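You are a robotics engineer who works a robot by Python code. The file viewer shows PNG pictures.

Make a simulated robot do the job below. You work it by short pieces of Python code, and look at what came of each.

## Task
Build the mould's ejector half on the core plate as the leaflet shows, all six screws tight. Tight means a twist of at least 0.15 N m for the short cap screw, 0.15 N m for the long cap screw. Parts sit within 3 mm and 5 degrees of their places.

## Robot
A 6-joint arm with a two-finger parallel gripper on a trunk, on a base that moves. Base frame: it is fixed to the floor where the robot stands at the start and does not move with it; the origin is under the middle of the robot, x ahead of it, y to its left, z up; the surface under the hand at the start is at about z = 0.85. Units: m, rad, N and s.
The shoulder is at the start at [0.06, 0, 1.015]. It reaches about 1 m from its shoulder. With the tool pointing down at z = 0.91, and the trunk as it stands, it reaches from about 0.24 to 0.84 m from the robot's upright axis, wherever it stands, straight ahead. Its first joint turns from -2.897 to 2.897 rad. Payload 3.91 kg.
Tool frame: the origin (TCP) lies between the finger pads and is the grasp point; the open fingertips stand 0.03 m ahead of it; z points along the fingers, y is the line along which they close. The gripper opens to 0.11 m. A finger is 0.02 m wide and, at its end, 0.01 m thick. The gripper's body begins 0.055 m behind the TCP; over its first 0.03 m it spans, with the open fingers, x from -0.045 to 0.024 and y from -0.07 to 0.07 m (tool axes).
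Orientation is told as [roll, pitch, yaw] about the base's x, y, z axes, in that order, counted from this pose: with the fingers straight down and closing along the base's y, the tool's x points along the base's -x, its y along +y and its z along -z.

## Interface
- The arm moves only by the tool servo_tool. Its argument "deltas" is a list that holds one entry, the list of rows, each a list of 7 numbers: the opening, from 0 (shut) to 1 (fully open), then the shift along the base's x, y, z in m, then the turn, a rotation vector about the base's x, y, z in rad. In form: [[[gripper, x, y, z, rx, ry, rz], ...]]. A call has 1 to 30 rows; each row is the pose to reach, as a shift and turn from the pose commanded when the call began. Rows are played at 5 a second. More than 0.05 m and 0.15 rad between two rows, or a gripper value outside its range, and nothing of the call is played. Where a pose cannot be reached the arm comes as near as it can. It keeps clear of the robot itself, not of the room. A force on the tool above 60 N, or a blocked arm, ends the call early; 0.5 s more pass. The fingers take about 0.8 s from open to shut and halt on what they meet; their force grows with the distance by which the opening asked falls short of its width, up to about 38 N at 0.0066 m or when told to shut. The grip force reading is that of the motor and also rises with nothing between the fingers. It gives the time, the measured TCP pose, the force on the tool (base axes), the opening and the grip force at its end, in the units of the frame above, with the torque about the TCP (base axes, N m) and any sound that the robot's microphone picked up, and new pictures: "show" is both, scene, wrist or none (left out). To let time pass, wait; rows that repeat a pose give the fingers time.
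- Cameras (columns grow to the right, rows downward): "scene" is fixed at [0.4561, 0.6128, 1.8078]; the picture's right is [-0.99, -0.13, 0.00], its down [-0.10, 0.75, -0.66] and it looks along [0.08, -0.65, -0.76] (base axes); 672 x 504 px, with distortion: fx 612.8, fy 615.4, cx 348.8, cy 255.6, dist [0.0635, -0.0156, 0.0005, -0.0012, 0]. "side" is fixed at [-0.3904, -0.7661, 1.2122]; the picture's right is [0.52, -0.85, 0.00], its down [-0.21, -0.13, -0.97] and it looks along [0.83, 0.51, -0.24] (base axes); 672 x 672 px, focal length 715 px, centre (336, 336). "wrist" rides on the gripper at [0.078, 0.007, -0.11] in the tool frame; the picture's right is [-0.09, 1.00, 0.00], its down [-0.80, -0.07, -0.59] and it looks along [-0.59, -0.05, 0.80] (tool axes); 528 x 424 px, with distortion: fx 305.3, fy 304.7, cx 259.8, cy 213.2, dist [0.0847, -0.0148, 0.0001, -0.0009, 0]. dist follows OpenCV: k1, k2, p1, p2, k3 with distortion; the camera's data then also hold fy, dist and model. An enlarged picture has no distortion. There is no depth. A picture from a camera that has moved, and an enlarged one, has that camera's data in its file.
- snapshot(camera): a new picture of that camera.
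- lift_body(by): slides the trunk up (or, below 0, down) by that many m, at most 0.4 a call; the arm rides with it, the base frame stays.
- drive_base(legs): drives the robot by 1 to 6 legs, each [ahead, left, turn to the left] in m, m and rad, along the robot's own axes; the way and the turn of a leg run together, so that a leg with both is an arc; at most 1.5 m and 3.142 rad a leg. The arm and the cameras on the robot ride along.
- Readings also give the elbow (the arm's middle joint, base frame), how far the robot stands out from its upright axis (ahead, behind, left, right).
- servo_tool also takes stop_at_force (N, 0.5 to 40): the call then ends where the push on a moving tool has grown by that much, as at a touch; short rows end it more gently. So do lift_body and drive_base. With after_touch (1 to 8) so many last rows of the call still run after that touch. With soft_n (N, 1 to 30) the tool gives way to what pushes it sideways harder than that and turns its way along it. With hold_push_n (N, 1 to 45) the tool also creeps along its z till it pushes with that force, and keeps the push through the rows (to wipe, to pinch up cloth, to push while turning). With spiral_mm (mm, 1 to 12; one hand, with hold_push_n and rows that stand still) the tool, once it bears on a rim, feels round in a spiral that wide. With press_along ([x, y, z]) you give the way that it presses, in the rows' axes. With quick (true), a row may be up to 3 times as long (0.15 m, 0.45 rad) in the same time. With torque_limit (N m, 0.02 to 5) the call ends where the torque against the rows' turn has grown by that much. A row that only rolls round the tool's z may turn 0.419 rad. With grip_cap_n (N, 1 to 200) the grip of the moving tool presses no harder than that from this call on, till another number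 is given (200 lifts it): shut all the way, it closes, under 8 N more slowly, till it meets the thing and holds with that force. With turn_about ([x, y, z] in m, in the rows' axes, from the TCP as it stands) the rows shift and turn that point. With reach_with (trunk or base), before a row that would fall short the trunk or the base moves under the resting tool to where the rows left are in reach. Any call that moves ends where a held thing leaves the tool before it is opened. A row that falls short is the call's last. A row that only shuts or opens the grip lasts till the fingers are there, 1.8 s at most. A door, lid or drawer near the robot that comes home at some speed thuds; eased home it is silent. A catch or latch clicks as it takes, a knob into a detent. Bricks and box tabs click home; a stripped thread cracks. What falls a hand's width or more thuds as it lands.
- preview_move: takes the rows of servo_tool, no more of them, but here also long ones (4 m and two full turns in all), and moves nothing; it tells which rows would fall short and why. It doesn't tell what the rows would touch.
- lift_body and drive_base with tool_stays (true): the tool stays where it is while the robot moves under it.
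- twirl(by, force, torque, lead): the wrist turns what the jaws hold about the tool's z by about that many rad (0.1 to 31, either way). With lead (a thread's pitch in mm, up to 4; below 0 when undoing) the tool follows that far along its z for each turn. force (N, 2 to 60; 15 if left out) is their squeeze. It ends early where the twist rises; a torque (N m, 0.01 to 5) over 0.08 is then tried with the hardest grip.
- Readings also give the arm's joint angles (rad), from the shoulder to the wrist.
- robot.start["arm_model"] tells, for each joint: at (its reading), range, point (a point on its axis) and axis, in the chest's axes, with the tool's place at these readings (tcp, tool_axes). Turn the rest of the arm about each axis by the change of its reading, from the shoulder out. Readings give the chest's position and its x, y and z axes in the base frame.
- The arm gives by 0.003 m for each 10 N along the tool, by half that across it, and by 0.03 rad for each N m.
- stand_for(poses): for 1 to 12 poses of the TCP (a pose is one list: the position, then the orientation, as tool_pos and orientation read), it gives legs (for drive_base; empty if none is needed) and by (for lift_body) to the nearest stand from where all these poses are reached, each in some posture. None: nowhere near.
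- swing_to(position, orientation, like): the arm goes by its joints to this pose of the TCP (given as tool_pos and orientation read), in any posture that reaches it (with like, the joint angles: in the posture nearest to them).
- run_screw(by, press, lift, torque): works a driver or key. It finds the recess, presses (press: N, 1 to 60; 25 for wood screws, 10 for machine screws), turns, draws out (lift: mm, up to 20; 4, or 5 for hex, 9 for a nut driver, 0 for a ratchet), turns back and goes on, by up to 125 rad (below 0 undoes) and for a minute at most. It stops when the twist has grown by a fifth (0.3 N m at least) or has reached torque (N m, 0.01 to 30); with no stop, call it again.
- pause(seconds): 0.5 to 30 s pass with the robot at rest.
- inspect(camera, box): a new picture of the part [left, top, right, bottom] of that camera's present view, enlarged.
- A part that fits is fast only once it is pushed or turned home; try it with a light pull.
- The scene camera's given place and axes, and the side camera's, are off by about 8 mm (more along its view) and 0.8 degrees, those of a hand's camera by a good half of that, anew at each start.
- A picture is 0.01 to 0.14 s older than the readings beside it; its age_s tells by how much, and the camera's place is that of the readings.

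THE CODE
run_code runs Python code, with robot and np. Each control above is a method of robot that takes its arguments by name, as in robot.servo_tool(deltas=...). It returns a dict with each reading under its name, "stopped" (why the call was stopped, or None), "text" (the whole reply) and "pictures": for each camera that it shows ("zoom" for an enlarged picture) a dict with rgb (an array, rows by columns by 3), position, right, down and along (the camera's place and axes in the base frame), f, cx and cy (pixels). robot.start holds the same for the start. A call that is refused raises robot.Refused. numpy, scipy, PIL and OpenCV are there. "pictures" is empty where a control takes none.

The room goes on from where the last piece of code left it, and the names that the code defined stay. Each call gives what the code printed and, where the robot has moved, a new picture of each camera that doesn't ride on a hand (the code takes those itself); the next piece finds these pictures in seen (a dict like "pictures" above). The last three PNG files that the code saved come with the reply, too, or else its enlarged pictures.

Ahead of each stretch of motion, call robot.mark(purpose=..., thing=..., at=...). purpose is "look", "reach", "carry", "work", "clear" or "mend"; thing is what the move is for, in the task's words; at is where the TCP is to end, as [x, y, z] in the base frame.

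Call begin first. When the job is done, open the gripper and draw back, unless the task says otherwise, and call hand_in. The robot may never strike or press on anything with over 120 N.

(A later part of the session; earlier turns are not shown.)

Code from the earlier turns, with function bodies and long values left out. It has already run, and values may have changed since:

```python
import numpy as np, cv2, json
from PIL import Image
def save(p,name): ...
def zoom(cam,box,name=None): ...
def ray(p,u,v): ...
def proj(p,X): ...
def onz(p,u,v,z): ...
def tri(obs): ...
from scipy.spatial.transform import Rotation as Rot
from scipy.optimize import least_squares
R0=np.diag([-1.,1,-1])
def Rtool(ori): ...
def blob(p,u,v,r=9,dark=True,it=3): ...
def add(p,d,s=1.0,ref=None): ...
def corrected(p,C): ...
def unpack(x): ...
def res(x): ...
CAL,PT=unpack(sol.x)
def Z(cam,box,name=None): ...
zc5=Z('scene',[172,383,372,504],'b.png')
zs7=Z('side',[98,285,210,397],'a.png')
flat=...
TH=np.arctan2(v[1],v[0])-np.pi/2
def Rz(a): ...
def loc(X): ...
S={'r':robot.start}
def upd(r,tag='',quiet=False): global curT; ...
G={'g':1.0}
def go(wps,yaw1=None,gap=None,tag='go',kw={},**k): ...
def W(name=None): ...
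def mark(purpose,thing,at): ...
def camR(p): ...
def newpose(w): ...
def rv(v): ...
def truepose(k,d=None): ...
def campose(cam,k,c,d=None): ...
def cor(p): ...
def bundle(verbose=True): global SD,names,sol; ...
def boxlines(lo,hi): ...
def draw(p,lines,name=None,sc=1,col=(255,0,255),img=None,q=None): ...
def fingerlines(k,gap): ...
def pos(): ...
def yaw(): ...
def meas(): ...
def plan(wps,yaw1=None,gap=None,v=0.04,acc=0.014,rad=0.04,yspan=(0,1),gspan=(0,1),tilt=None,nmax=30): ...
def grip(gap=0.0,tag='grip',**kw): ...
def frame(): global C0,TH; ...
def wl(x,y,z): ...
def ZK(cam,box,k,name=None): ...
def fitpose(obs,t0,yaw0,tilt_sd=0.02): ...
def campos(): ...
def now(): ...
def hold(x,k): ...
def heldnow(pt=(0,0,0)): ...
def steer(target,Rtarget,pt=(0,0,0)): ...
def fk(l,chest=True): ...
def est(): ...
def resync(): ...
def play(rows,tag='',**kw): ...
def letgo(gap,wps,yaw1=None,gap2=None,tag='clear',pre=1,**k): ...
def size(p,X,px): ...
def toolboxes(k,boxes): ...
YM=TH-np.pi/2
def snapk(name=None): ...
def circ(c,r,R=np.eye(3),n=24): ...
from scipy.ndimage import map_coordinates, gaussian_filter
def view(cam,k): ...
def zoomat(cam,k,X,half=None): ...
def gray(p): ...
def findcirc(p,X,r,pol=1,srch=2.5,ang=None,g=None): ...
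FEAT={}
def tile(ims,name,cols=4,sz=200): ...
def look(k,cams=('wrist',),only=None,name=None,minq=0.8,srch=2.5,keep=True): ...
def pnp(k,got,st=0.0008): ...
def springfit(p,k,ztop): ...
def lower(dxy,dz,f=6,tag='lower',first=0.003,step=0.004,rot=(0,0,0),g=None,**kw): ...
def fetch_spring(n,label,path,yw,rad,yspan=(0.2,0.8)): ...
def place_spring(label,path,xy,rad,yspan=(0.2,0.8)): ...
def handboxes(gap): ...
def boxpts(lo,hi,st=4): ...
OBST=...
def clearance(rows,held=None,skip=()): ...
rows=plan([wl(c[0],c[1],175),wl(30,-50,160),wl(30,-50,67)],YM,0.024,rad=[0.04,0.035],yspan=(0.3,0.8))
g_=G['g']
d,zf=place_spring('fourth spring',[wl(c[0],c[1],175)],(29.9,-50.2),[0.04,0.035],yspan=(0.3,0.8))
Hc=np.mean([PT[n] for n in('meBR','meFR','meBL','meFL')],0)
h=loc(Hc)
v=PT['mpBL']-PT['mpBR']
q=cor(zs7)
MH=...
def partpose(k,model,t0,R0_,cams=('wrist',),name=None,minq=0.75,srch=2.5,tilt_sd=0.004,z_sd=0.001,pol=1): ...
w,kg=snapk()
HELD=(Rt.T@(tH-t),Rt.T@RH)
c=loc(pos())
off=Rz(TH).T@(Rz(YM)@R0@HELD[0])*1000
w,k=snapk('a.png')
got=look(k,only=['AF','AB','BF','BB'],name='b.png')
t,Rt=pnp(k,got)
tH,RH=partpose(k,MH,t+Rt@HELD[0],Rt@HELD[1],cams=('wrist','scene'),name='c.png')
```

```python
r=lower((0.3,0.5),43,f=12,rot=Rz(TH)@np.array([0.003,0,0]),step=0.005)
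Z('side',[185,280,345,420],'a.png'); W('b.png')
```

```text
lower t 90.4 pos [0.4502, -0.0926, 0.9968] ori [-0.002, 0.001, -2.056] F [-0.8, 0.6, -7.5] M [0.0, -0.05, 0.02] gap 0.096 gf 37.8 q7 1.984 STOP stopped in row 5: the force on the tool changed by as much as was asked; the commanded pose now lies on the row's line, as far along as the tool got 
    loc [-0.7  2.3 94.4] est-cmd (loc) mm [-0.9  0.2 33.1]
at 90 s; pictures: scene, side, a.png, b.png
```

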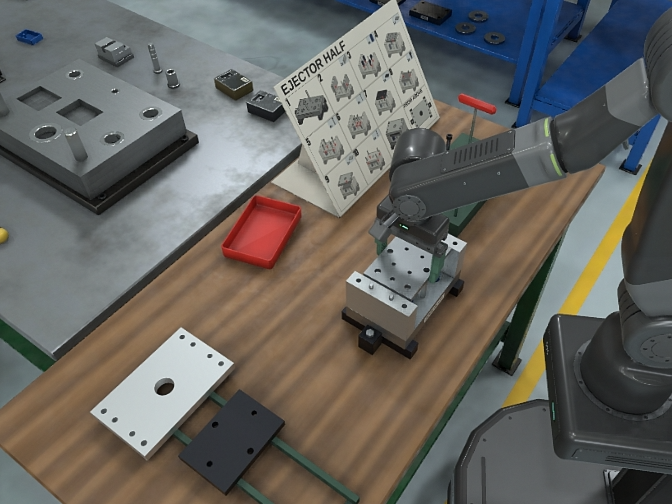

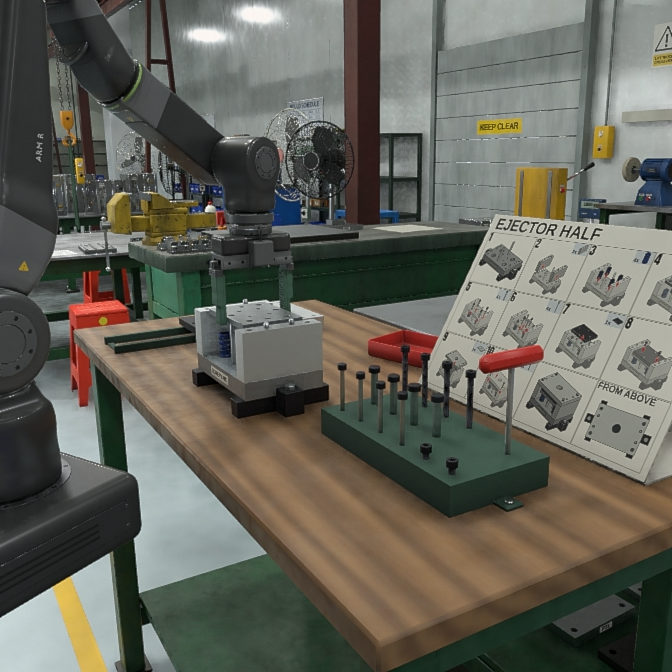

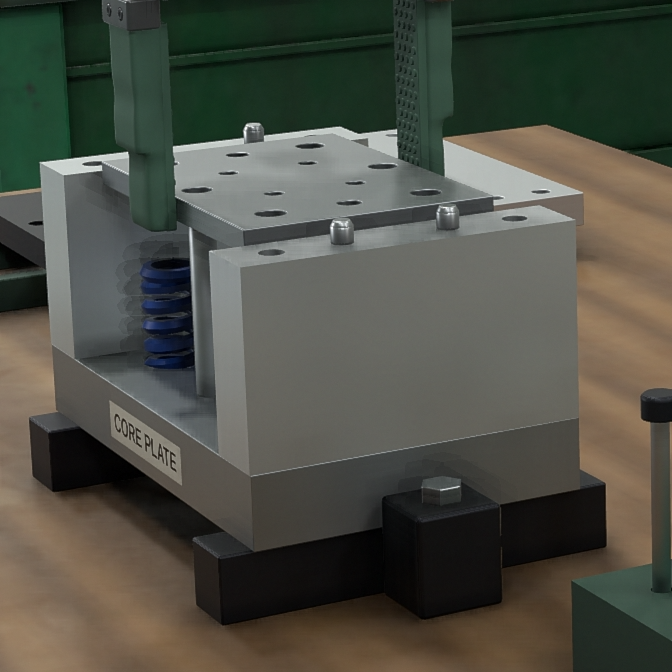

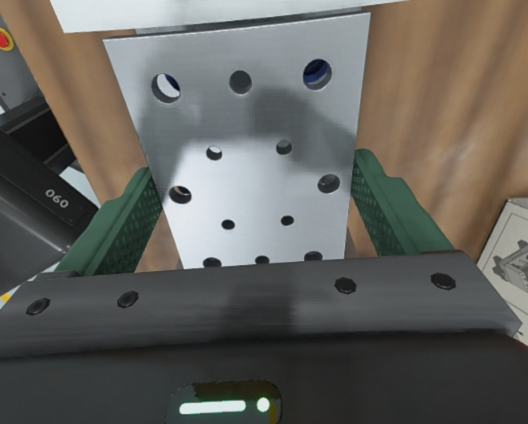

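```python
w,k=snapk(); t,Rt=truepose(k)
tH,RH=partpose(k,MH,t+Rt@HELD[0],Rt@HELD[1],cams=('scene','side'),name='c.png',minq=0.9)
tH2,RH2=partpose(k,MH,t+Rt@HELD[0],Rt@HELD[1],cams=('wrist',))
zs=ZK('side',[215,290,327,345],k,'a.png'); zw=ZK('wrist',[150,150,360,230],k,'b.png')
for n in('gF','gB'): print(loc(PT[n]))
```

```text
['scene:eBR', 'scene:eFR', 'scene:eBL', 'scene:eFL', 'scene:pBL', 'scene:pFL', 'scene:sL', 'scene:gB', 'scene:gF', 'side:eBR', 'side:eFR', 'side:eBL', 'side:eFL', 'side:pBL', 'side:sL', 'side:gB', 'side:gF', 'side:pBR', 'side:pFR', 'side:sR'] [ 0.3  0.9  0.4  0.8  0.2  0.6  0.4  0.7 -0.2 -0.5  0.8  0.2  0.   0.1  0.6  1.1 -0.2  0.2  0.6  0.1  0.9 -0.1  0.8 -0.1  0.9 -0.3  0.1 -0.6  0.4 -0.3 -0.5
 -0.2  0.4 -0.5  0.5 -0.3 -0.3 -0.  -0.2  0.2]
   part at [-1.12  1.26 76.44] rot [-0.0033  0.0021  0.001 ]
   ['wrist:eBR', 'wrist:eFR', 'wrist:eBL', 'wrist:eFL', 'wrist:pBL', 'wrist:pFL', 'wrist:sL', 'wrist:gB', 'wrist:gF'] [-0.1 -0.3 -0.1 -0.4  0.3  0.6  0.1  1.   0.6 -0.6 -0.8  0.2  0.1 -0.1 -0.8  0.1  0.6 -0.4]
   part at [-0.64  0.59 76.11] rot [-0.003   0.0018  0.0011]
[-36.932    0.1383  67.8624]
[36.763  -0.0178 67.625 ]
at 90 s; pictures: c.png, a.png, b.png
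```

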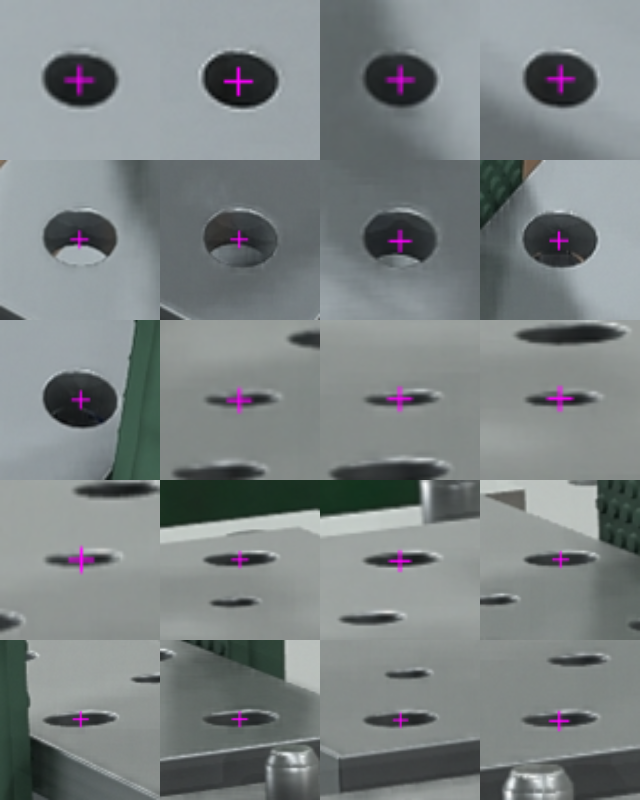

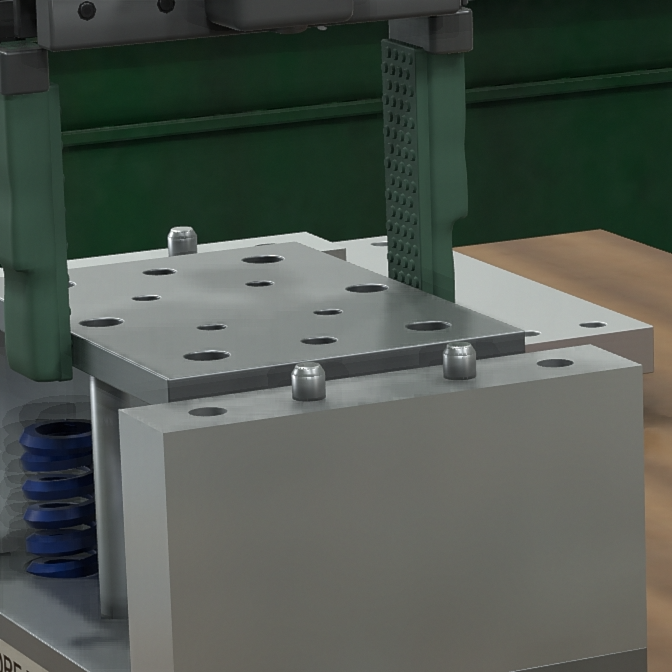

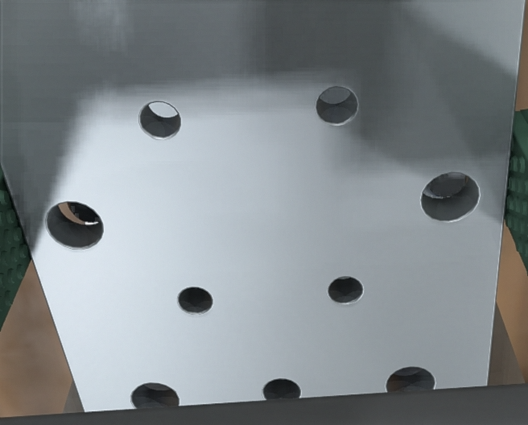

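```python
mark('mend','holed plate',wl(0,1.5,66))
r=lower((1.0,-1.1),33,f=12,first=0.0001,step=0.004)
```

```text
lower t 92.6 pos [0.451, -0.094, 0.9664] ori [0.0, 0.003, -2.056] F [-0.7, -0.8, 4.8] M [0.32, 0.35, 0.12] gap 0.096 gf 38.3 q7 1.981   
    loc [ 0.3  1.5 64.4] est-cmd (loc) mm [-0.   0.3  3. ]
at 93 s; pictures: scene, side
```

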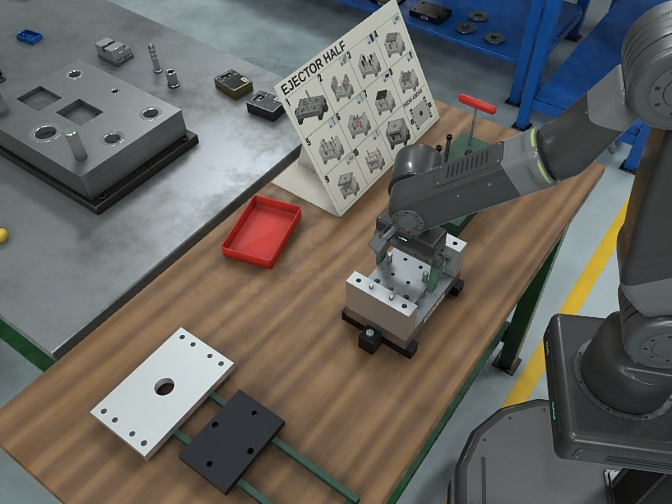

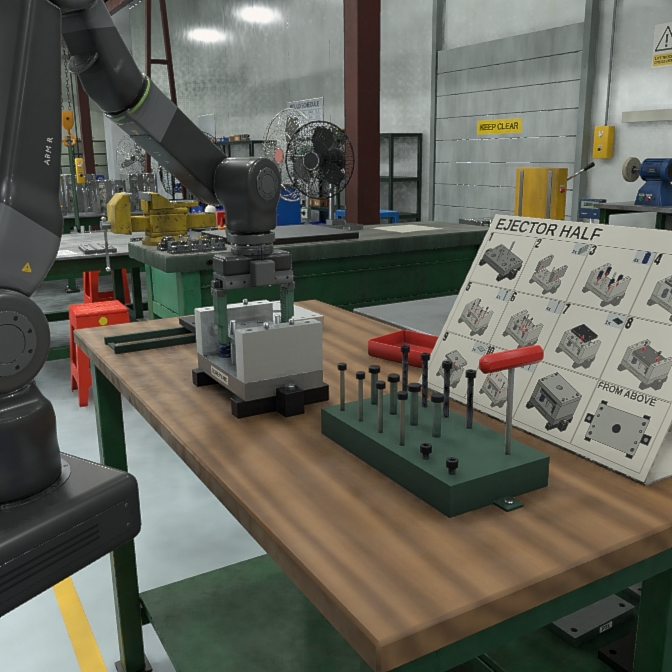

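```python
w,k=snapk('c.png'); t,Rt=truepose(k)
got=look(k,only=['AF','AB','BF','BB','gF','gB']); t,Rt=pnp(k,got)
MH2={n:v for n,v in MH.items() if n[0]!='g'}
tH,RH=partpose(k,MH2,t+Rt@HELD[0],Rt@HELD[1],cams=('wrist','scene'),minq=0.9)
zs=Z('side',[365,360,477,472],'a.png'); zr=Z('side',[185,300,297,412],'b.png')
q=cor(zs)
for n in('P4','E4','L4','S1','S2'): print(n,proj(q,PT[n]),proj(q,PT[n]-[0,0,0.01]),loc(PT[n]))
```

```text
wrist gF [ 0.51 -0.01] s 8.6 r 3.70 fr 1.00
   wrist gB [ 0.46 -0.09] s 4.2 r 3.85 fr 0.92
  tcp by sight [-0.25  1.4  64.4 ] by readings [ 0.34  1.53 64.37] res [-0.1 -0.2 -0.   0.2]
   ['wrist:eBR', 'wrist:eFR', 'wrist:eBL', 'wrist:eFL', 'wrist:pBL', 'wrist:pFL', 'wrist:sL', 'scene:eBR', 'scene:eFR', 'scene:eBL', 'scene:eFL', 'scene:pFL', 'scene:sL'] [ 0.6  0.5  0.2  0.4  0.7  0.9  0.2  1.6  1.7 -0.6 -1.2  0.1  0.1 -0.2  0.5  1.1  0.1  0.9  0.4  0.7  0.6  0.6 -0.4  1.8  0.1  0.8]
   part at [-0.09 -0.09 46.41] rot [ 0.0028 -0.0006  0.001 ]
P4 [434.2816 211.8185] [433.1381 260.1314] [  69.4695 -363.0511   35.2238]
E4 [225.0933 196.21  ] [224.5478 246.1391] [  19.8256 -362.338    47.3251]
L4 [633.4517  67.2206] [631.7615 114.859 ] [ 119.4314 -362.5343   56.3558]
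S1 [365.5862 511.2928] [364.582  561.8818] [  19.8115 -407.531    -0.5099]
S2 [521.2267 597.8601] [519.6599 650.6871] [  19.7609 -452.2513   -0.6091]
at 93 s; pictures: c.png, a.png, b.png
```

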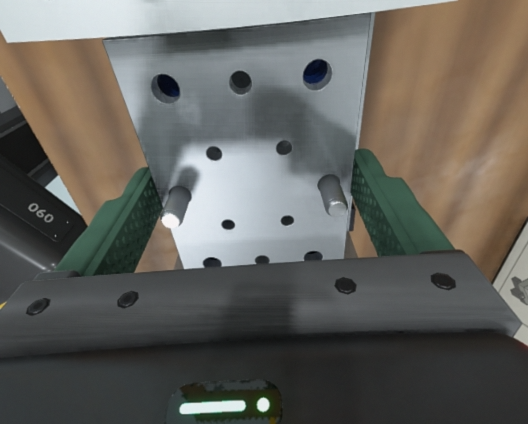

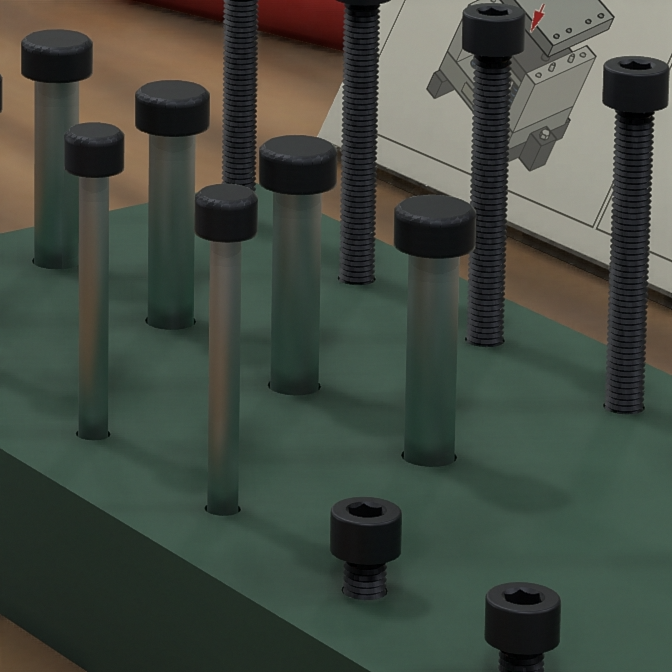

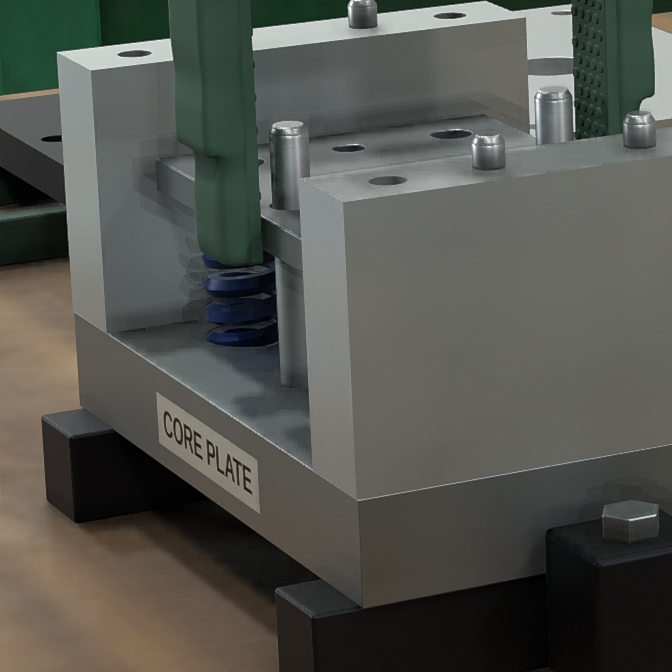

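```python
for n,(x,y,r_) in MH.items():
    if n[0]!='g': PT['H'+n]=tH+RH@np.array([x,y,0])/1000; FEAT['H'+n]=(r_,1)
flat.append(['H'+n for n in MH if n[0]!='g'])
for n in list(FEAT):
    if n[0] in 'me': FEAT.pop(n)
c=loc(pos()); mark('clear','holed plate',wl(c[0],c[1],130))
grip(0.11,'open'); resync(); c=loc(pos())
s=loc(PT['P1']); mark('reach','first return pin',wl(s[0],s[1],s[2]+22))
rows=plan([wl(c[0],c[1],140),wl(s[0],s[1],135),wl(s[0],s[1],s[2]+22)],YM,0.030,rad=[0.025,0.04],gspan=(0.2,0.7),acc=0.012)
print(clearance(rows)); play(rows,'toP1')
w,k=snapk('a.png'); zw=ZK('wrist',[200,110,310,230],k)
_=draw(zw,circ(PT['P1'],7.5)+circ(PT['P1']-[0,0,.0515],5),'b.png',1.5)
```

```text
open t 93.9 pos [0.4515, -0.0938, 0.9667] ori [-0.002, 0.003, -2.056] F [1.0, 0.5, 0.5] M [0.02, 0.0, 0.0] gap 0.1099 gf 0.0 q7 1.981   
    loc [ 0.8  2.  64.7] est-cmd (loc) mm [0.5 0.8 3.3]
    ['mean force: [-0.68, -0.36, -1.51]']
{'guides': (np.float64(12.1), 0), 'L1': (np.float64(13.5), 11), 'P1': (np.float64(7.5), 11), 'E1': (np.float64(17.2), 11)}
toP1 t 96.9 pos [0.4045, -0.3299, 0.9553] ori [-0.001, 0.002, -2.066] F [0.0, 0.4, 0.3] M [-0.02, -0.02, -0.02] gap 0.0299 gf 0.1 q7 1.436   
    loc [  69.9 -228.7   54. ] est-cmd (loc) mm [-0.1 -1.5 -3.3]
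at 97 s; pictures: scene, side, a.png, b.png
```

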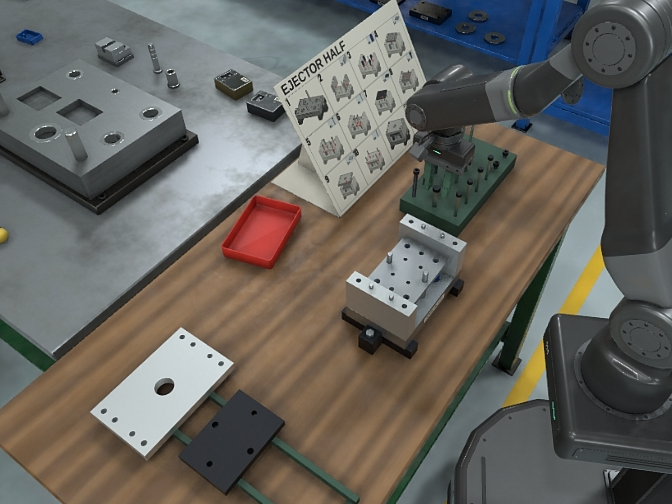

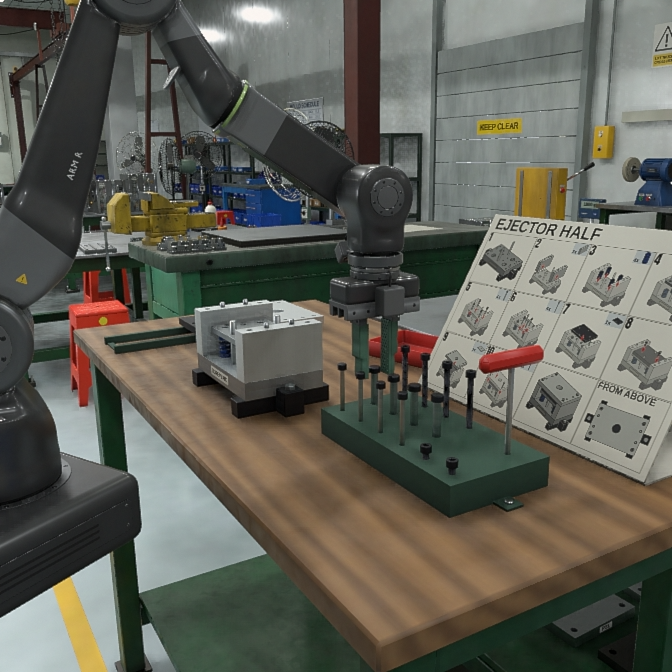

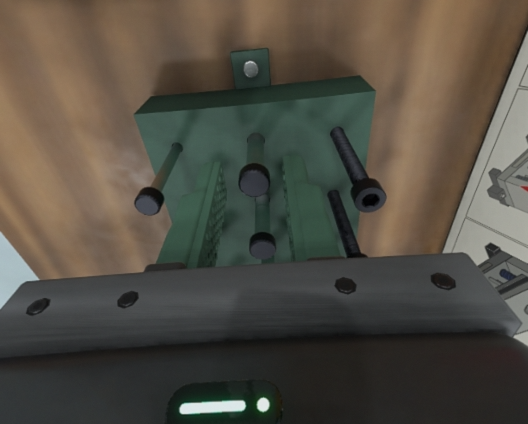

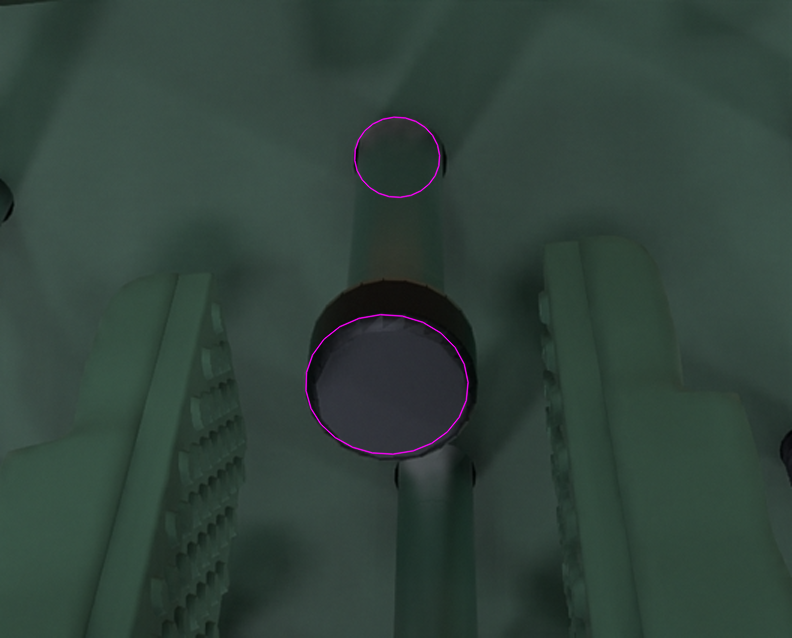

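```python
d=Rz(TH)@np.array([0.3,1.0,2.8])/1000
play([[0.022/0.11,*d,0,0,0],[0,*d,0,0,0],[0,*d,0,0,0],[0,*d,0,0,0]],'grip')
S['cmd']=0.7*est()+0.3*S['cmd']
w,kg=snapk(); zg=ZK('wrist',[200,110,310,230],kg,'c.png'); ztop=loc(est())[2]-loc(PT['P1'])[2]; print('head top along tool z',ztop)
hole=loc(PT['HpFL']); c=loc(pos())
mark('carry','first return pin',wl(hole[0],hole[1],77))
go([wl(c[0],c[1],205),wl(hole[0],hole[1],205),wl(hole[0],hole[1],165)],YM,rad=[0.05,0.025],tag='carry')
w,k=snapk('a.png'); zw=ZK('wrist',[200,80,320,220],k,'b.png'); zs=ZK('side',[180,240,292,352],k,'c.png')
```

```text
grip t 98.0 pos [0.4044, -0.3282, 0.9591] ori [-0.002, 0.004, -2.066] F [0.3, 0.6, 1.5] M [-0.02, 0.02, -0.02] gap 0.0142 gf 38.1 q7 1.438   
    loc [  69.4 -227.5   57.7] est-cmd (loc) mm [-0.9 -1.3 -2.4]
    ['mean force: [-0.16, 0.48, 0.57]']
head top along tool z 22.394998910489022
carry t 101.2 pos [0.4455, -0.037, 1.0664] ori [-0.001, 0.002, -2.066] F [0.6, -0.1, -0.5] M [-0.02, 0.03, -0.03] gap 0.0142 gf 38.6 q7 2.135   
    loc [-30.6  48.9 164.8] est-cmd (loc) mm [-0.4 -1.1 -0.2]
at 101 s; pictures: scene, side, a.png, b.png, c.png
```

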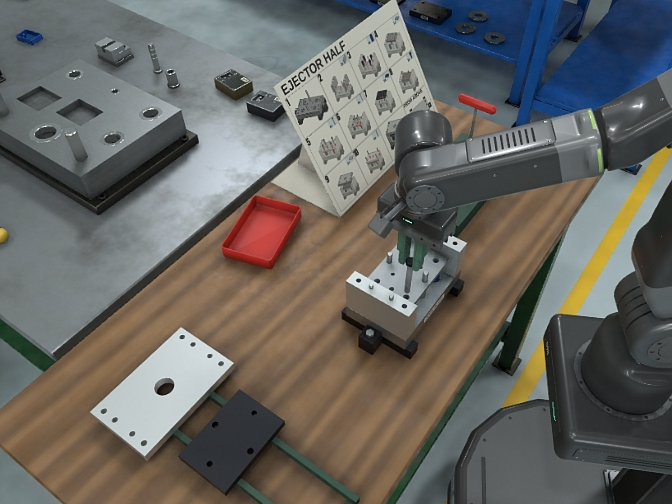

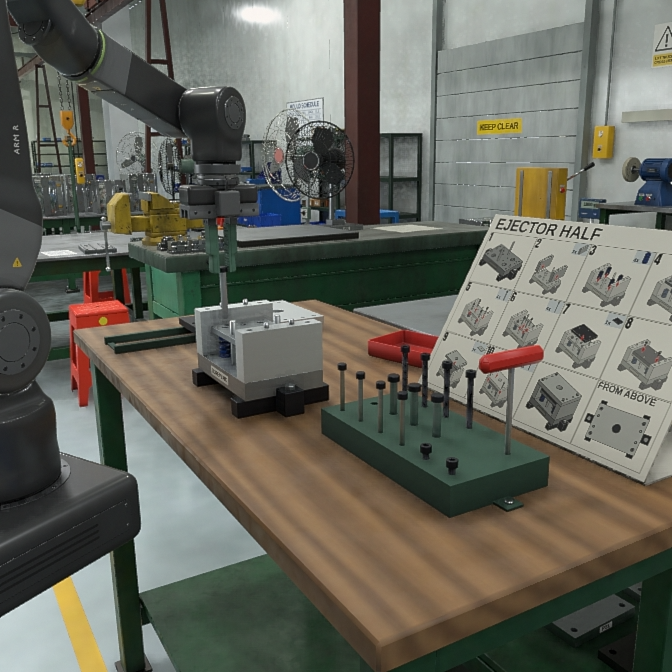

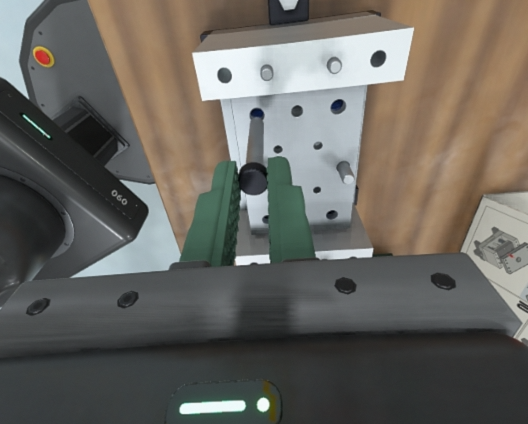

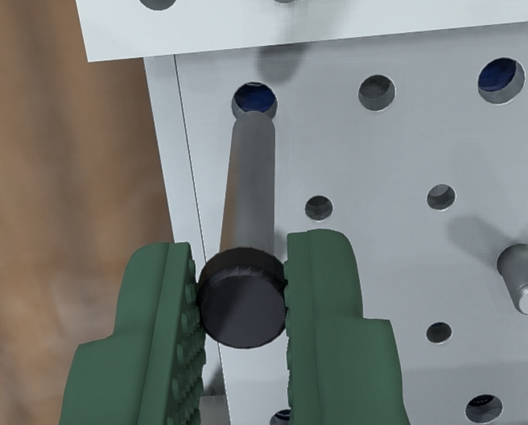

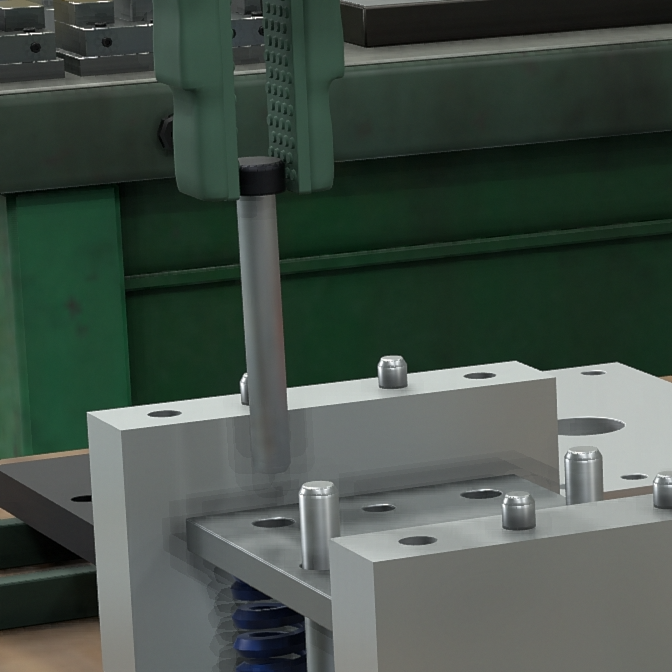

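```python
def colorim(p): return gaussian_filter(np.asarray(p['rgb']).astype(float),(0.8,0.8,0))
def edge_strength(im,P,N,h=1.3):
    o=P+h*N; i=P-h*N
    return np.sqrt(sum((map_coordinates(im[...,c],[o[...,1],o[...,0]],order=1,mode='nearest')-map_coordinates(im[...,c],[i[...,1],i[...,0]],order=1,mode='nearest'))**2 for c in range(3))/3)
def pin_outline(q,t,Rt,head,tip,r,ch,s0=0.55):
    """outline points (pixels) and normals of the lower shank and its end; head, tip in the tool frame (mm)"""
    A=t+Rt@np.array(head)/1000; B=t+Rt@np.array(tip)/1000; ax=(B-A)/np.linalg.norm(B-A)
    v=q['position']-B; v-=ax*(v@ax); dist=np.linalg.norm(v); v/=dist; u=np.cross(ax,v)
    a0=np.arccos(r/1000/dist); P=[];N=[]
    Bc=B-ax*ch/1000
    for sg in(1,-1):
        n=v*np.cos(a0)+sg*u*np.sin(a0); X=np.array([A+(Bc-A)*s+n*r/1000 for s in np.linspace(s0,1,22)])
        uv=proj(q,X); tt=uv[-1]-uv[0]; nn=np.array([tt[1],-tt[0]])/np.linalg.norm(tt); P.append(uv); N.append(np.tile(nn,(len(uv),1)))
    a=np.linspace(-1.2,1.2,30); ring=lambda a:Bc+(np.outer(np.cos(a),v)+np.outer(np.sin(a),u))*r/1000
    uv=proj(q,ring(a)); tt=proj(q,ring(a+.01))-uv; P.append(uv); N.append(np.stack([tt[:,1],-tt[:,0]],1)/np.linalg.norm(tt,axis=1)[:,None])
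    return np.vstack(P),np.vstack(N)
def headfit(k,ztop,r,h,x0=(0,0),name=None,p=None,srch=2.5):
    t,Rt=truepose(k); p=p or zoomat('wrist',k,t+Rt@np.array([0,0,ztop])/1000,44); q=cor(p); im=colorim(p)
    def outl(x,y):
        P=[];N=[]
        for z,a in((ztop+h-0.5,np.linspace(-1.0,1.0,30)),(ztop+0.7,np.pi+np.linspace(-1.0,1.0,30))):
            f=lambda a:proj(q,t+np.stack([x+r*np.cos(a),y+r*np.sin(a),z+0*a],1)@Rt.T/1000); uv=f(a); tt=f(a+.01)-uv
            P.append(uv); N.append(np.stack([tt[:,1],-tt[:,0]],1)/np.linalg.norm(tt,axis=1)[:,None])
        return np.vstack(P),np.vstack(N)
    P0,N=outl(*x0); Jx=outl(x0[0]+1,x0[1])[0]-P0; Jy=outl(x0[0],x0[1]+1)[0]-P0
    gr=np.arange(-srch,srch+.01,0.07); sh=np.stack(np.meshgrid(gr,gr),-1).reshape(-1,2)
    sc=np.sqrt(edge_strength(im,P0[None]+sh[:,0,None,None]*Jx+sh[:,1,None,None]*Jy,N,1.8)).mean(1); b=sh[sc.argmax()]+x0
    img=np.asarray(p['rgb']).astype(np.uint8).copy()
    for u,v in outl(*b)[0]: img[int(round(v))%img.shape[0],int(round(u))%img.shape[1]]=(255,0,255)
    if name: Image.fromarray(img).save(name)
    print('   head at',np.round(b,2),'score %.1f'%sc.max()); return b,img
def tipfit(k,head,L,r,ch=0.8,name=None,srch=2.5,guess=None):
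    t,Rt=truepose(k); tip0=np.array(head)+[0,0,L] if guess is None else np.array(guess); p=zoomat('wrist',k,t+Rt@(tip0-[0,0,15])/1000,44); q=cor(p); im=colorim(p)
    P0,N=pin_outline(q,t,Rt,head,tip0,r,ch); Jx=pin_outline(q,t,Rt,head,tip0+[1,0,0],r,ch)[0]-P0; Jy=pin_outline(q,t,Rt,head,tip0+[0,1,0],r,ch)[0]-P0
    gr=np.arange(-srch,srch+.01,0.07); sh=np.stack(np.meshgrid(gr,gr),-1).reshape(-1,2)
    sc=np.sqrt(edge_strength(im,P0[None]+sh[:,0,None,None]*Jx+sh[:,1,None,None]*Jy,N)).mean(1)-0.02*(sh**2).sum(1); b=sh[sc.argmax()]
    tip=tip0+[b[0],b[1],0]; img=np.asarray(p['rgb']).astype(np.uint8).copy()
    for u,v in pin_outline(q,t,Rt,head,tip,r,ch)[0]: img[int(round(v))%img.shape[0],int(round(u))%img.shape[1]]=(255,0,255)
    if name: Image.fromarray(img).save(name)
    print('   tip at',np.round(tip,2),'score %.1f'%sc.max()); return tip,img
got=look(k,('wrist',),name='a.png',minq=0.85)
got2=look(k,('scene',),minq=0.92)
bundle(False); frame(); t,Rt=pnp(k,got)
hb,i1=headfit(k,ztop,7.5,7.5); tip,i2=tipfit(k,[hb[0],hb[1],ztop],82,5.0)
Image.fromarray(np.hstack([i1,i2])).save('b.png')
T=t+Rt@tip/1000; print('tip',loc(T),'hole',loc(PT['HpFL']))
_=draw(zs,circ(T,5)+circ(t+Rt@np.array([hb[0],hb[1],ztop])/1000,7.5),'c.png',1.5)
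```

```text
wrist BF [0.27 0.16] s 10.7 r 4.50 fr 1.00
   wrist BB [0.04 0.19] s 10.3 r 4.50 fr 1.00
   wrist gB [0.24 0.06] s 6.4 r 3.85 fr 0.98
   wrist HeBR [ 0.17 -0.03] s 9.1 r 3.55 fr 1.00
   wrist HeBL [ 0.14 -0.06] s 8.7 r 3.60 fr 1.00
   wrist HeFL [ 0.16 -0.07] s 9.0 r 3.60 fr 1.00
   wrist HpBL [0.1  0.07] s 9.2 r 5.55 fr 1.00
   wrist HsL [0.18 0.02] s 8.5 r 4.40 fr 1.00
   wrist HpBR [ 0.05 -0.03] s 8.7 r 5.50 fr 1.00
   scene AF [ 0.28 -0.12] s 11.5 r 4.50 fr 1.00
   scene BF [ 0.06 -0.05] s 11.1 r 4.50 fr 1.00
   scene BB [0. 0.] s 11.8 r 4.50 fr 1.00
   scene gF [0.27 0.11] s 6.5 r 3.85 fr 0.96
   scene gB [-0.17 -0.29] s 8.6 r 3.85 fr 1.00
   scene HeBL [-0.18 -0.18] s 10.7 r 3.55 fr 1.00
   scene HpFL [ 0.1  -0.48] s 8.5 r 5.40 fr 0.98
   scene HsL [-0.03 -0.26] s 9.7 r 4.35 fr 1.00
   scene HpFR [-0.3  -0.26] s 8.6 r 5.50 fr 1.00
  tcp by sight [-30.85  49.17 165.13] by readings [-30.72  48.89 164.87] res [ 0.1  0.   0.3 -0.2 -0.  -0.1 -0.4  0.1  0.2 -0.1 -0.3  0.7 -0.3 -0.1  0.   0.   0.3 -0.1]
   head at [-0.68  0.02] score 6.0
   tip at [ -0.59   0.88 104.39] score 6.8
tip [-30.2829  48.8265  60.7272] hole [-30.3696  50.0097  46.5731]
at 101 s; pictures: a.png, b.png, c.png
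```

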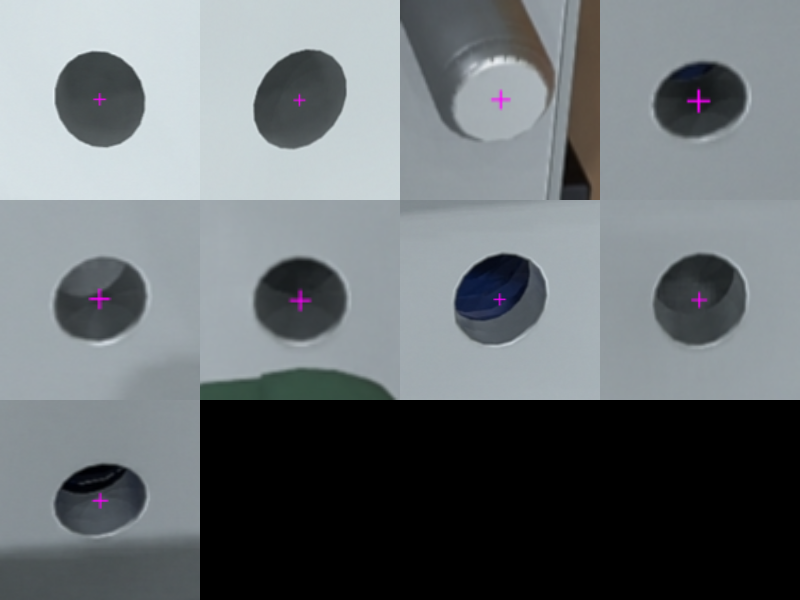

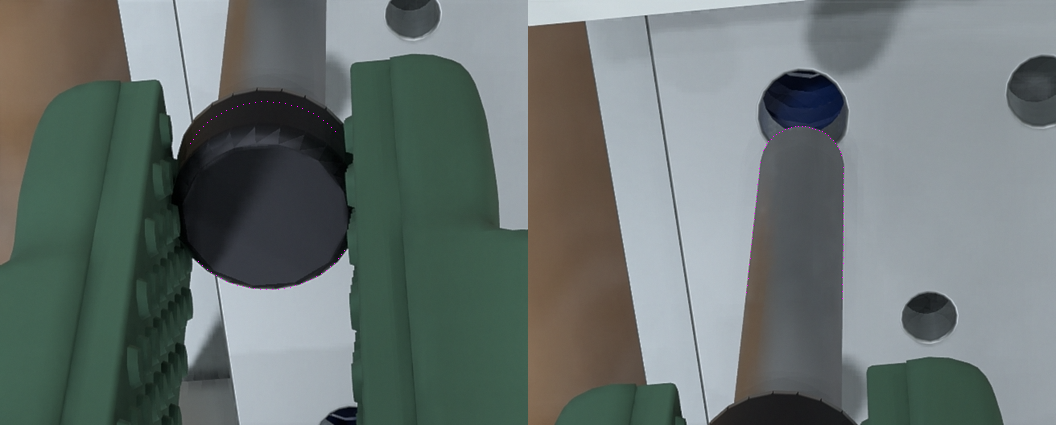

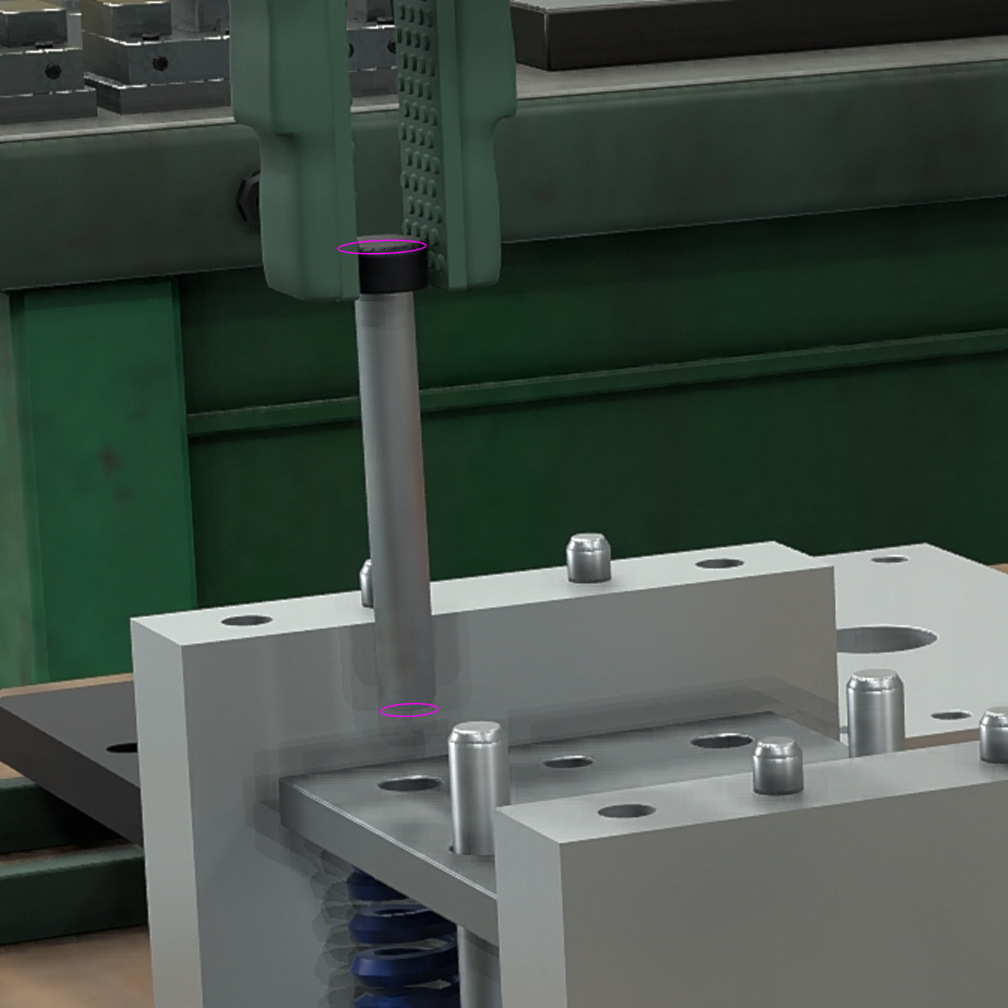

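```python
r=lower((-0.2,1.1),87,f=6,step=0.006,first=0.004)
```

```text
lower t 105.1 pos [0.4479, -0.0365, 0.9791] ori [-0.001, 0.002, -2.064] F [-0.2, 0.5, -0.8] M [0.0, -0.01, 0.02] gap 0.0142 gf 37.5 q7 2.136   
    loc [-29.5  50.1  77.6] est-cmd (loc) mm [ 1.1 -1.  -0.4]
at 105 s; pictures: scene, side
```

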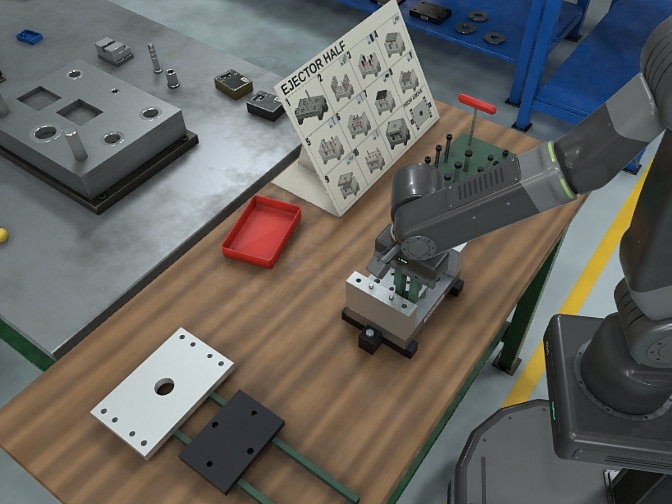

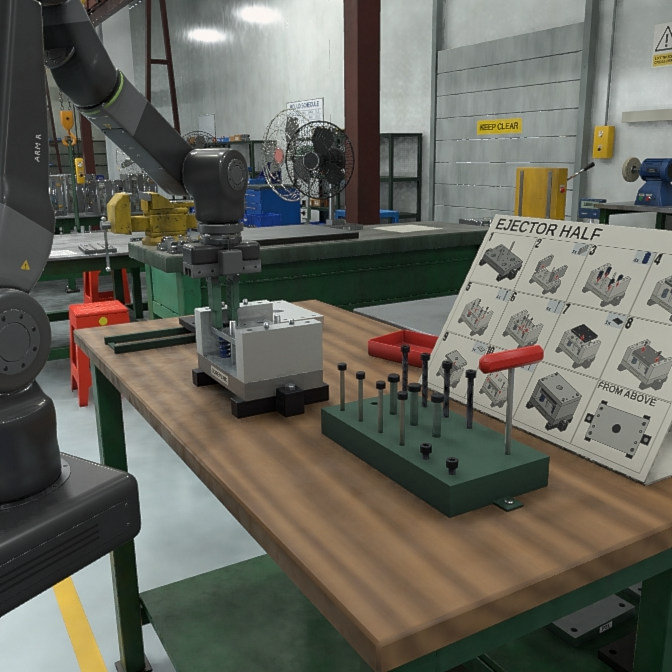

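```python
def blend(a=0.5): S['cmd']=(1-a)*S['cmd']+a*est()
def fetch_pin(n,label,r_head,opengap,zup=128,gap=0.030,yw=None,below=22.5,rad=(0.025,0.035),yspan=(0.25,0.75),h=8):
    c=loc(pos()); mark('clear',S['last'],wl(c[0],c[1],zup-10))
    if G['g']*0.11<opengap-1e-4: grip(opengap,'open')
    c=loc(pos()); s=loc(PT[n]); mark('reach',label,wl(s[0],s[1],s[2]+below)); S['last']=label
    rows=plan([wl(c[0],c[1],zup),wl(s[0],s[1],zup),wl(s[0],s[1],s[2]+below)],YM if yw is None else yw,gap,rad=list(rad),gspan=(0.25,0.7),yspan=yspan,acc=0.012)
    cl=clearance(rows,skip=(n,)); print('   clearance',{k_:v[0].item() for k_,v in cl.items() if v[0]<10}); assert min([v[0] for v in cl.values()]+[99])>2.5
    play(rows,'to '+n); OBST.pop(n,None)
    w,k=snapk('a.png'); zt=loc(est())[2]-s[2]-0.5
    hb,img=headfit(k,zt,r_head,h,srch=3.5); Image.fromarray(img).save('b.png'); return hb,zt
def carry_pin(n,hole,r_head,r,L,ch=0.8,h=8,hover=7,zcar=None,feats=None,yw=None,rad=(0.05,0.025),yspan=(0.3,0.8),Lsrch=2.5):
    grip(); blend(0.6)
    w,kg=snapk(); zt=loc(est())[2]-loc(PT[n])[2]-0.5
    hb,_=headfit(kg,zt,r_head,h)
    yw=YM if yw is None else yw
    H=loc(PT[hole]); off=Rz(yw-TH)@R0@np.array([hb[0],0,0]); c=loc(pos()); zc=zcar or 94+zt+L
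    mark('carry',S['last'],wl(H[0],H[1],H[2]+31))
    rows=plan([wl(c[0],c[1],zc),wl(H[0]-off[0],H[1]-off[1],zc),wl(H[0]-off[0],H[1]-off[1],H[2]+hover+zt+L)],yw,rad=list(rad),yspan=yspan,acc=0.012)
    play(rows,'carry'); S['pin']=dict(zt=zt,L=L,r=r,ch=ch,rh=r_head,h=h,hole=hole,feats=feats)
    return aim()
def aim():
    P=S['pin']; w,k=snapk('a.png'); got=look(k,minq=0.85,only=P['feats']); t,Rt=pnp(k,got)
    hb,i1=headfit(k,P['zt'],P['rh'],P['h']); tip,i2=tipfit(k,[hb[0],hb[1],P['zt']],P['L'],P['r'],P['ch'])
    Image.fromarray(np.hstack([i1,i2])).save('b.png'); P['tip']=tip; P['head']=hb; P['k']=k
    T=loc(t+Rt@tip/1000); H=loc(PT[P['hole']]); Hd=loc(t+Rt@np.array([hb[0],hb[1],P['zt']])/1000); print('   tip',np.round(T,2),'head',np.round(Hd,2),'hole',np.round(H,2))
    return H[:2]-T[:2], loc(t)[2]
OBST.pop('P1',None); FEAT.pop('HpFL'); S['last']='first return pin'
hb,zt=fetch_pin('P2','second return pin',7.5,0.024)
```

```text
open t 106.3 pos [0.4467, -0.0347, 0.9783] ori [-0.002, 0.002, -2.064] F [-0.8, 0.2, 0.1] M [0.01, 0.0, 0.0] gap 0.0239 gf 0.1 q7 2.138   
    loc [-31.   51.2  77. ] est-cmd (loc) mm [-0.4  0.1 -1. ]
    ['mean force: [0.73, -1.02, -0.05]']
   clearance {}
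to P2 t 109.5 pos [0.3835, -0.3678, 0.9581] ori [-0.004, -0.002, -2.065] F [0.5, 0.1, 0.3] M [-0.01, -0.01, -0.03] gap 0.0298 gf 0.1 q7 1.353   
    loc [  69.5 -272.2   56.3] est-cmd (loc) mm [-0.3  0.2 -1.5]
   head at [-0.21  0.35] score 3.9
at 110 s; pictures: scene, side, a.png, b.png
```

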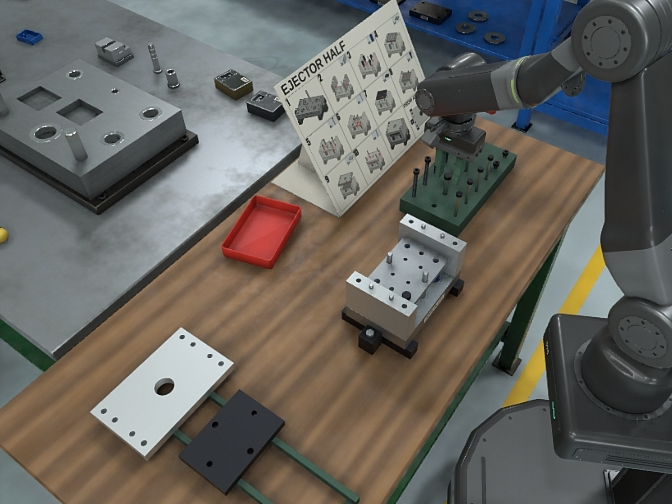

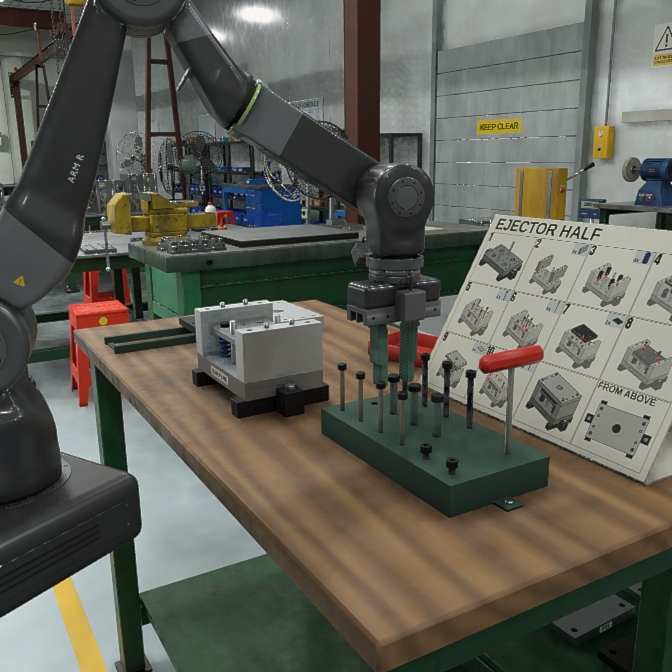

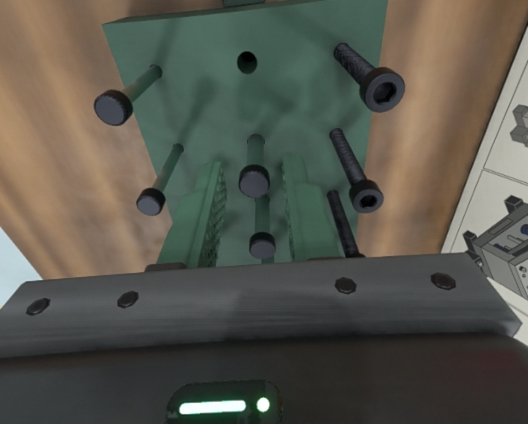

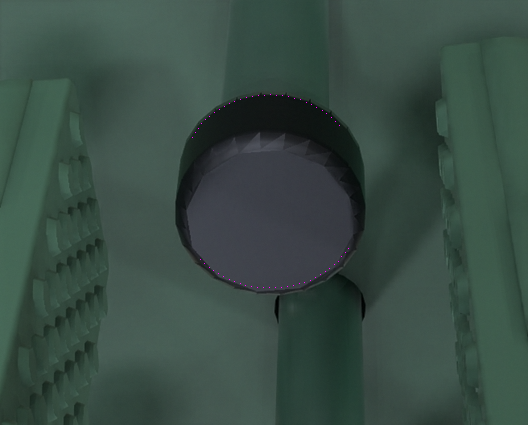

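```python
def insert(d,z,f=6,zend=None):
    zend=loc(PT[S['pin']['hole']])[2]+31.0 if zend is None else zend
    r=lower(d*0.9,z-zend,f=f,step=0.006,first=0.0025)
    return abs(loc(est())[2]-zend)<2.0
d,z=carry_pin('P2','HpBL',7.9,5.0,82.5); print(d,z)
if np.abs(d).max()<2.5: print(insert(d,z))
```

```text
grip t 110.3 pos [0.3834, -0.3683, 0.9585] ori [-0.001, 0.001, -2.063] F [0.6, -1.2, 0.1] M [0.02, -0.04, 0.0] gap 0.0147 gf 37.6 q7 1.346   
    loc [  69.6 -272.6   56.5] est-cmd (loc) mm [-0.3 -0.1 -1.3]
    ['mean force: [0.17, -0.16, 0.01]']
   head at [0.02 0.09] score 4.9
carry t 113.8 pos [0.5005, -0.0645, 1.0579] ori [-0.001, 0.001, -2.063] F [-0.1, 0.1, -0.3] M [-0.01, 0.01, 0.0] gap 0.0147 gf 38.1 q7 2.063   
    loc [ 30.2  50.8 156.2] est-cmd (loc) mm [ 0.4  0.8 -0.6]
   wrist BF [ 0.24 -0.53] s 10.2 r 4.55 fr 1.00
   wrist BB [ 0.66 -0.73] s 8.8 r 4.55 fr 1.00
   wrist gF [ 0.36 -0.04] s 8.4 r 3.85 fr 1.00
   wrist HeBR [ 0.73 -0.07] s 9.9 r 3.65 fr 1.00
   wrist HeFL [ 0.5  -0.36] s 9.5 r 3.65 fr 1.00
   wrist HsL [ 0.7  -0.44] s 8.9 r 4.45 fr 1.00
  tcp by sight [ 29.19  49.79 155.38] by readings [ 30.25  50.85 156.19] res [ 0.1 -0.1  0.5  0.7  0.4 -0.7 -0.3 -0.5  0.   0.4 -0.9  0.1]
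   head at [0.09 0.02] score 9.6
   tip at [ -0.59   0.46 103.19] score 6.9
   tip [29.42 49.18 52.19] head [ 29.16  49.87 134.69] hole [29.83 50.09 46.61]
[0.4074 0.9154] 155.37812380521098
lower t 117.3 pos [0.4997, -0.0657, 0.9802] ori [-0.004, -0.001, -2.063] F [-0.1, -1.4, -1.0] M [-0.05, 0.02, 0.04] gap 0.0147 gf 37.8 q7 2.066   
    loc [30.2 50.3 78.4] est-cmd (loc) mm [-0.  -0.6 -0.6]
True
at 117 s; pictures: scene, side, a.png, b.png
```

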